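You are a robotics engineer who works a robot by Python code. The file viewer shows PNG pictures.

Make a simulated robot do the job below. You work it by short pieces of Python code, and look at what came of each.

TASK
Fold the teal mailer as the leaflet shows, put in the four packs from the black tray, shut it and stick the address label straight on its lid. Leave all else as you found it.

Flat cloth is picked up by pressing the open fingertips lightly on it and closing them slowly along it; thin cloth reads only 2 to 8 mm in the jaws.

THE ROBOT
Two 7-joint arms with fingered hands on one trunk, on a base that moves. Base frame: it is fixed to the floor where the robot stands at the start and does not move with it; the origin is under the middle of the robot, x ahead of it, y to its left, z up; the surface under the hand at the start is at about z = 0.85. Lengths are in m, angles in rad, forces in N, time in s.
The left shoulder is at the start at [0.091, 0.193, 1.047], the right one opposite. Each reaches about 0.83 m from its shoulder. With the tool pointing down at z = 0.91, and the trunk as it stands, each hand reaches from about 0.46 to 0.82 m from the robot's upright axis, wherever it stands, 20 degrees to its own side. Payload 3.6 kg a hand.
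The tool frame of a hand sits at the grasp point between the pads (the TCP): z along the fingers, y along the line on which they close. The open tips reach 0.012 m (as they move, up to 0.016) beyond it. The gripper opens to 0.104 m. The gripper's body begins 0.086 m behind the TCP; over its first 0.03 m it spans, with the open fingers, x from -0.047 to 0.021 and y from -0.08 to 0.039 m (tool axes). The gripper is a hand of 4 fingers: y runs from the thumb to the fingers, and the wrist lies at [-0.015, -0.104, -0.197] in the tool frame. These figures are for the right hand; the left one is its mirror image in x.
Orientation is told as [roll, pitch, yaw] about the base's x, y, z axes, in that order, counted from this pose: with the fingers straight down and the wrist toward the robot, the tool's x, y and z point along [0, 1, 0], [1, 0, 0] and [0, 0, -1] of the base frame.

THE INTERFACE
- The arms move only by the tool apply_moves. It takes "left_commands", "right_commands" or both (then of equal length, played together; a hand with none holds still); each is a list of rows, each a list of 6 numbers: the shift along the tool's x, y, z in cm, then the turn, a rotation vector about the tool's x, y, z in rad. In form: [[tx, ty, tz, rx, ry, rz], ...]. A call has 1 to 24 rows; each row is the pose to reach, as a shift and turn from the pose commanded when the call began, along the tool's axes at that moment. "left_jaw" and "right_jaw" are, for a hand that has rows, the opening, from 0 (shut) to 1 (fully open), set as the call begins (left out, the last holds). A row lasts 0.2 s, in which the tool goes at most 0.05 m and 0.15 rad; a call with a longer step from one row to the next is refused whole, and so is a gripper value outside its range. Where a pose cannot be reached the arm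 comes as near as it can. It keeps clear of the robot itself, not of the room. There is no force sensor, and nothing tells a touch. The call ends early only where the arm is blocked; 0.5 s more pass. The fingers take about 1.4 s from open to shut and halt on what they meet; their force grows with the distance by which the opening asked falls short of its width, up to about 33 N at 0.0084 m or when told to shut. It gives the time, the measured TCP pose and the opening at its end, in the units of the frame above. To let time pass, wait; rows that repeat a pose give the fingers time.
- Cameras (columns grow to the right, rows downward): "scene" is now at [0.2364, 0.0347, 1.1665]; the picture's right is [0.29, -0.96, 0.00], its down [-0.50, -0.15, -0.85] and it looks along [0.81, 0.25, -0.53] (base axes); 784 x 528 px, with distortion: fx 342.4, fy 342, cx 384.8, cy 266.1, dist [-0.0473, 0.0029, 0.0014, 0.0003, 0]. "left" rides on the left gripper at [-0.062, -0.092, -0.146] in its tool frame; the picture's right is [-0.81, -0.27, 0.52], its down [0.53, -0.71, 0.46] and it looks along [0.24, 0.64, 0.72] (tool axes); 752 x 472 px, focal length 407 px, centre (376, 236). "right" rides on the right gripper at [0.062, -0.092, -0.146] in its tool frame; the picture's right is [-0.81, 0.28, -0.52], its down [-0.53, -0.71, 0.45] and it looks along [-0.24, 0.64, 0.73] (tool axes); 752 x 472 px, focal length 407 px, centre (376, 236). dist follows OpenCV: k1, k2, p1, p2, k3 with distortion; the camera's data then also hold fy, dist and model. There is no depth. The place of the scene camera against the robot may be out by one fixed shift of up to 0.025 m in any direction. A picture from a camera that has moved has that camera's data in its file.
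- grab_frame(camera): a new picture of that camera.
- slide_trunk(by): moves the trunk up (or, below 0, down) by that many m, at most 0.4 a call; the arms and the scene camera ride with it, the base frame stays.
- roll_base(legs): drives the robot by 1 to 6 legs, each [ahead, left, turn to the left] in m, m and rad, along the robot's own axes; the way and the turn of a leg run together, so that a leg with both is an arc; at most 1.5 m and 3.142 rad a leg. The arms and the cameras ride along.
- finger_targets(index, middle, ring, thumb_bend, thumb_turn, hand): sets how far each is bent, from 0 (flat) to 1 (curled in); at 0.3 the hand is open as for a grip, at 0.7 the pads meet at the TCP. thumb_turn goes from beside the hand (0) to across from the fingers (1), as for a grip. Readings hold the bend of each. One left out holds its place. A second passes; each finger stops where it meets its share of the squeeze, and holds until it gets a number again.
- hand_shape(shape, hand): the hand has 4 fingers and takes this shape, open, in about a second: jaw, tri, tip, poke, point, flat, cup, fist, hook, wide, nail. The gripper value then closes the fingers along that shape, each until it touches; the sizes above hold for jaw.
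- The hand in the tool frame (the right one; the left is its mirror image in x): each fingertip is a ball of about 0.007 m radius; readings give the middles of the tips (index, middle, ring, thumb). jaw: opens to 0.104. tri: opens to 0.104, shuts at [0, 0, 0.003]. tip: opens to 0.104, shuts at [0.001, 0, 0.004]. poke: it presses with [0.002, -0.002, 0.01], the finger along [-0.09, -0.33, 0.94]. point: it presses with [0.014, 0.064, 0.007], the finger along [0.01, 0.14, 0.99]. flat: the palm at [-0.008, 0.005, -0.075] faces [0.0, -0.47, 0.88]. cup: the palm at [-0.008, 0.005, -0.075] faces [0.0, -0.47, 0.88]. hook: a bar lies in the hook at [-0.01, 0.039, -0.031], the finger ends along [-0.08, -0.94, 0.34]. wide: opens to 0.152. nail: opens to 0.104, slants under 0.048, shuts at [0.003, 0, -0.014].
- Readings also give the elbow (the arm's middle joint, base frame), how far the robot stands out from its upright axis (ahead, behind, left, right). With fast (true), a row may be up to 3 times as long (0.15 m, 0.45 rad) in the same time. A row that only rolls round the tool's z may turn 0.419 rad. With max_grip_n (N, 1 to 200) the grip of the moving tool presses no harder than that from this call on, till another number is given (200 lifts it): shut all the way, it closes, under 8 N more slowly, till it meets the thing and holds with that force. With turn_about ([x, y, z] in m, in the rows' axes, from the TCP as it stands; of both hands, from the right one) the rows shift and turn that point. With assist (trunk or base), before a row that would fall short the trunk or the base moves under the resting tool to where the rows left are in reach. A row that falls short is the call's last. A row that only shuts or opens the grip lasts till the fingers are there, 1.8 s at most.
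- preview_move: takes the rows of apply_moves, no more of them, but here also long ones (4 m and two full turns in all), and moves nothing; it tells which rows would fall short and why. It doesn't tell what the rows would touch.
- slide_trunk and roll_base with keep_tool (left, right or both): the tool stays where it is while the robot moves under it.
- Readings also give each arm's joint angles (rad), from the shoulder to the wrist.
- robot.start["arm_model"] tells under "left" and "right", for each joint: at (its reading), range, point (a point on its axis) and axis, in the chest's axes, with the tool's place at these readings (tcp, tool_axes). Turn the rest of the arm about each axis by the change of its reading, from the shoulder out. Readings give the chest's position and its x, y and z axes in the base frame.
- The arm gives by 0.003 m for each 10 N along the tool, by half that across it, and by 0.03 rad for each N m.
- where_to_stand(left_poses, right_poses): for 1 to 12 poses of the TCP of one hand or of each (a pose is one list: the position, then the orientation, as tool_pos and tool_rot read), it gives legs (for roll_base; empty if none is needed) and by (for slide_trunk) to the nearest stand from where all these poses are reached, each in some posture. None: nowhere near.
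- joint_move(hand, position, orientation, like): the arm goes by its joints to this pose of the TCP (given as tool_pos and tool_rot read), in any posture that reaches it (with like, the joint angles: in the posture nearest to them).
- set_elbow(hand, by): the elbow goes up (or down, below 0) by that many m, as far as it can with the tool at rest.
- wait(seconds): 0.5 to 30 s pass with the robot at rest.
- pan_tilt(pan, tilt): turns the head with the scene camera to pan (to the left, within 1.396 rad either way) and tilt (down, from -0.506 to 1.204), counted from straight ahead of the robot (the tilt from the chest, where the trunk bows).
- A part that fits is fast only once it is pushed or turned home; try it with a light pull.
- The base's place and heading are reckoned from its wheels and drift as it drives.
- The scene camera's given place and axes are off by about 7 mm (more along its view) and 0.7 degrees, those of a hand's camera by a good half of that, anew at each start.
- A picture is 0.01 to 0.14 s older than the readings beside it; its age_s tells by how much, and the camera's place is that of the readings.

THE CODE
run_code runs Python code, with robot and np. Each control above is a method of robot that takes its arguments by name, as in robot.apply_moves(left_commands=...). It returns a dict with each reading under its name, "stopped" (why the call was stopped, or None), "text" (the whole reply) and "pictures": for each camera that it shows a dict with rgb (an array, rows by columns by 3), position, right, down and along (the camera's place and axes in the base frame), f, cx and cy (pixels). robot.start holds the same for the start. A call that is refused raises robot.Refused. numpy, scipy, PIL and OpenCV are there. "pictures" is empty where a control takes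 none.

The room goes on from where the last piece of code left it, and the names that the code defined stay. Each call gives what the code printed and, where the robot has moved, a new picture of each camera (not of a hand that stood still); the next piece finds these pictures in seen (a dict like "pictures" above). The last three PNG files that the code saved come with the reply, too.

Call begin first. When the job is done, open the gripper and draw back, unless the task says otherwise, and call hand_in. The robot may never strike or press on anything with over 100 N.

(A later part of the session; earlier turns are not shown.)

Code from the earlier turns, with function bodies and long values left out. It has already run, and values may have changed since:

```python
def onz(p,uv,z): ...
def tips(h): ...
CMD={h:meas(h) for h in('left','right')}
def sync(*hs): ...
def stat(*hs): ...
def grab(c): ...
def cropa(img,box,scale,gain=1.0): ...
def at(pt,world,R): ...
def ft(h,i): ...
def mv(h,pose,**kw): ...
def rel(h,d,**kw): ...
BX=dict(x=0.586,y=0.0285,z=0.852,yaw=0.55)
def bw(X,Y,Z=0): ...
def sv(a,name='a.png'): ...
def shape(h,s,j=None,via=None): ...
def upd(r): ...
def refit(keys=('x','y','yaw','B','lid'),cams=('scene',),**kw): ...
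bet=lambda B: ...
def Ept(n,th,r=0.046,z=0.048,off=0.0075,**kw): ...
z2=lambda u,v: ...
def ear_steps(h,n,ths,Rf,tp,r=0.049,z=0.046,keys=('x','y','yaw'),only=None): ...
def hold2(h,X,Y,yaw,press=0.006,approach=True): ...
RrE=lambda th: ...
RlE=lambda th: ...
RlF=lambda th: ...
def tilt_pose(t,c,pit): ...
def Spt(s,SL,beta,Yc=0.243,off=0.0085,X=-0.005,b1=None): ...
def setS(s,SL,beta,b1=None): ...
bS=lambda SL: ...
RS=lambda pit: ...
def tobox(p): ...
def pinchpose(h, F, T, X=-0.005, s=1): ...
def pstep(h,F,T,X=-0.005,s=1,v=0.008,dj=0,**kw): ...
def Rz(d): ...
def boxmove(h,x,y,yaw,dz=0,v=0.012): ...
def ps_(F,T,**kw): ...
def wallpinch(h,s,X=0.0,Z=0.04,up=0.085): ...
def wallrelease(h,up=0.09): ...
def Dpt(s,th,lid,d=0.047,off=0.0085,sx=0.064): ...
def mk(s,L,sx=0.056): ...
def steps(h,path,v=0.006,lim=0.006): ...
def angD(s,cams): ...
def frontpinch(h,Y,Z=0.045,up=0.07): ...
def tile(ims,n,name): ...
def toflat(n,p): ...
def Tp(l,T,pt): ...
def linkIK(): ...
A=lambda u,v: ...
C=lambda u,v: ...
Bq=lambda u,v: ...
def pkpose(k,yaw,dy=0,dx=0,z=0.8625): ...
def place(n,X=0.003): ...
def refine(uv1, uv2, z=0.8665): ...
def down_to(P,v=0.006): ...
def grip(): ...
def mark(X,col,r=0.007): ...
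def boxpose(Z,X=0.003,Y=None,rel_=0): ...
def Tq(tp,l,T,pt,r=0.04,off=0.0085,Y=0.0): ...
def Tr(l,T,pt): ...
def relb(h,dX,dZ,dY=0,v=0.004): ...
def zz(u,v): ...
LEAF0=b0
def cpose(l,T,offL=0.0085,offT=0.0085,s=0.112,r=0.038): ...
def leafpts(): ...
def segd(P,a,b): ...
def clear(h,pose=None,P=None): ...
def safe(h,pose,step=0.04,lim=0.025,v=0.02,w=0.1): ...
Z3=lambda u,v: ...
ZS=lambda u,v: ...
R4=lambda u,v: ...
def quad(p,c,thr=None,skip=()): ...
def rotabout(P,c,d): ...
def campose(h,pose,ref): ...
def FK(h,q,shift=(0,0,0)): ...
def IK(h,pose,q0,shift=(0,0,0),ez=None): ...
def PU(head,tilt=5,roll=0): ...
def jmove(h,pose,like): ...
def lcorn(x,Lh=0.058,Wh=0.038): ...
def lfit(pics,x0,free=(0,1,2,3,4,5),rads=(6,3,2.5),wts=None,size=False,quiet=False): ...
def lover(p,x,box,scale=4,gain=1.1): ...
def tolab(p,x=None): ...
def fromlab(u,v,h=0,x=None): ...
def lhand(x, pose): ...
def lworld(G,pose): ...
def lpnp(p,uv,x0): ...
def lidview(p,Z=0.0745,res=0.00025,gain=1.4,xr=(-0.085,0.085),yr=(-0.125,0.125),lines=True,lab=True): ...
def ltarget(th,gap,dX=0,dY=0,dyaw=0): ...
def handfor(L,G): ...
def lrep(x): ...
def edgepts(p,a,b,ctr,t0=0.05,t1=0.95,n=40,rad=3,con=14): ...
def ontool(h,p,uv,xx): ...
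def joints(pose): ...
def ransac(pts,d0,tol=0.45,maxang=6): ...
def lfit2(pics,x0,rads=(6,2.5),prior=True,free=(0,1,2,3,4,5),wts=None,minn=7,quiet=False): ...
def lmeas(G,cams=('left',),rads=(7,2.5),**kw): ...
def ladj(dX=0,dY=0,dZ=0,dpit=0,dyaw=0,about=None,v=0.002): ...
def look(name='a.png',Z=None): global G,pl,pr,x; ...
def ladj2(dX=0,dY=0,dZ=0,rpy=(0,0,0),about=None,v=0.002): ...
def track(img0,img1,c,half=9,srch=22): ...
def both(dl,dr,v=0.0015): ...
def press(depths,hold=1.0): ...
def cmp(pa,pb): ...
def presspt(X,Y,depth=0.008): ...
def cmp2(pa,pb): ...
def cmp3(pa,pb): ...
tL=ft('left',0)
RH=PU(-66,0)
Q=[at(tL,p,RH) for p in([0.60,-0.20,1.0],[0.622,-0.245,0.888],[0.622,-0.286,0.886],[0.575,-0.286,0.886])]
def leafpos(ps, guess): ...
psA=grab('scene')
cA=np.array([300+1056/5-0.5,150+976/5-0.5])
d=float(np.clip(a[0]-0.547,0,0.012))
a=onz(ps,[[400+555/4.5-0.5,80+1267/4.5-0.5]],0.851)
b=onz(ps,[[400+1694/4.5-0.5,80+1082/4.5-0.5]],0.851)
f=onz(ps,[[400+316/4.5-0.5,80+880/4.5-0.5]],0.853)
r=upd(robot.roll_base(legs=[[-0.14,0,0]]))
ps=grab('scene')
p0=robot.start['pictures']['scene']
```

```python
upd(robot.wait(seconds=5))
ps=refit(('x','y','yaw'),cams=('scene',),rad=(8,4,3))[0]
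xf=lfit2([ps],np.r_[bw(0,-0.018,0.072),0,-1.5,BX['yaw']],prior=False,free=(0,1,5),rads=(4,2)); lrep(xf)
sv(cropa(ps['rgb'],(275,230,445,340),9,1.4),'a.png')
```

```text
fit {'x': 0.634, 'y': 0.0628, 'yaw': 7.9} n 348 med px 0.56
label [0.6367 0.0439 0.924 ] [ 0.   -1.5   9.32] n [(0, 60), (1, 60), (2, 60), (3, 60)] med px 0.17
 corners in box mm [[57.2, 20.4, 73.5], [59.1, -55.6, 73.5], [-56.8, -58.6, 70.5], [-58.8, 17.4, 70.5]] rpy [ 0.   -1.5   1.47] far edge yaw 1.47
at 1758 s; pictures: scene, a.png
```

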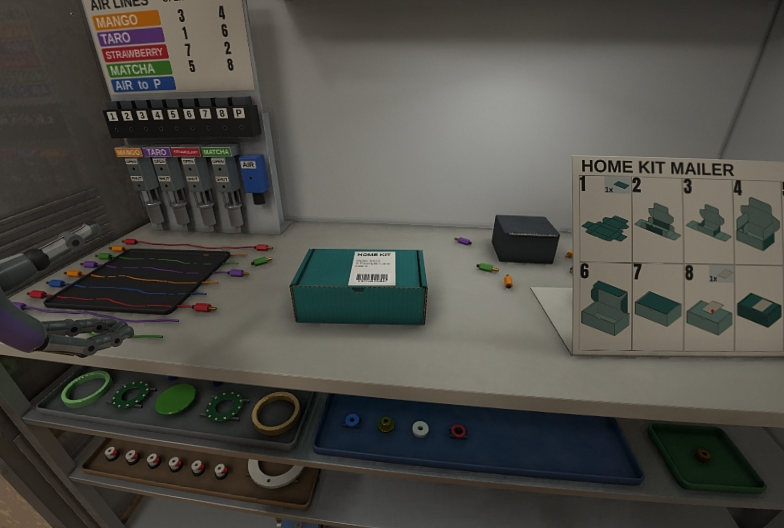

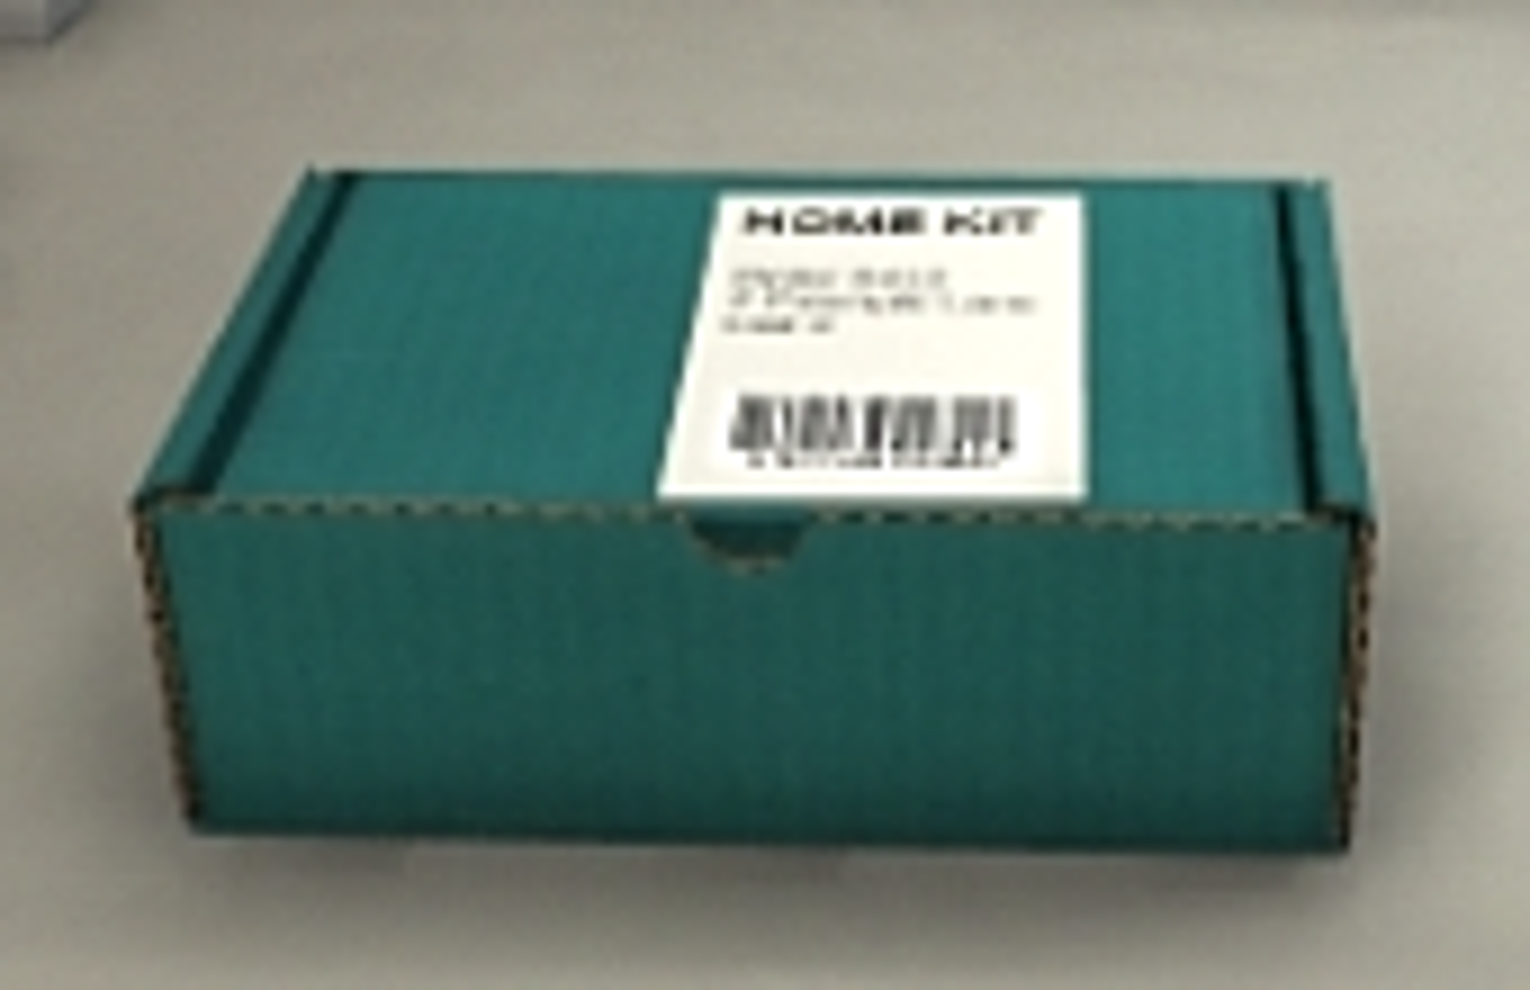

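Request:
hand_in()

```text
Handed in.
```

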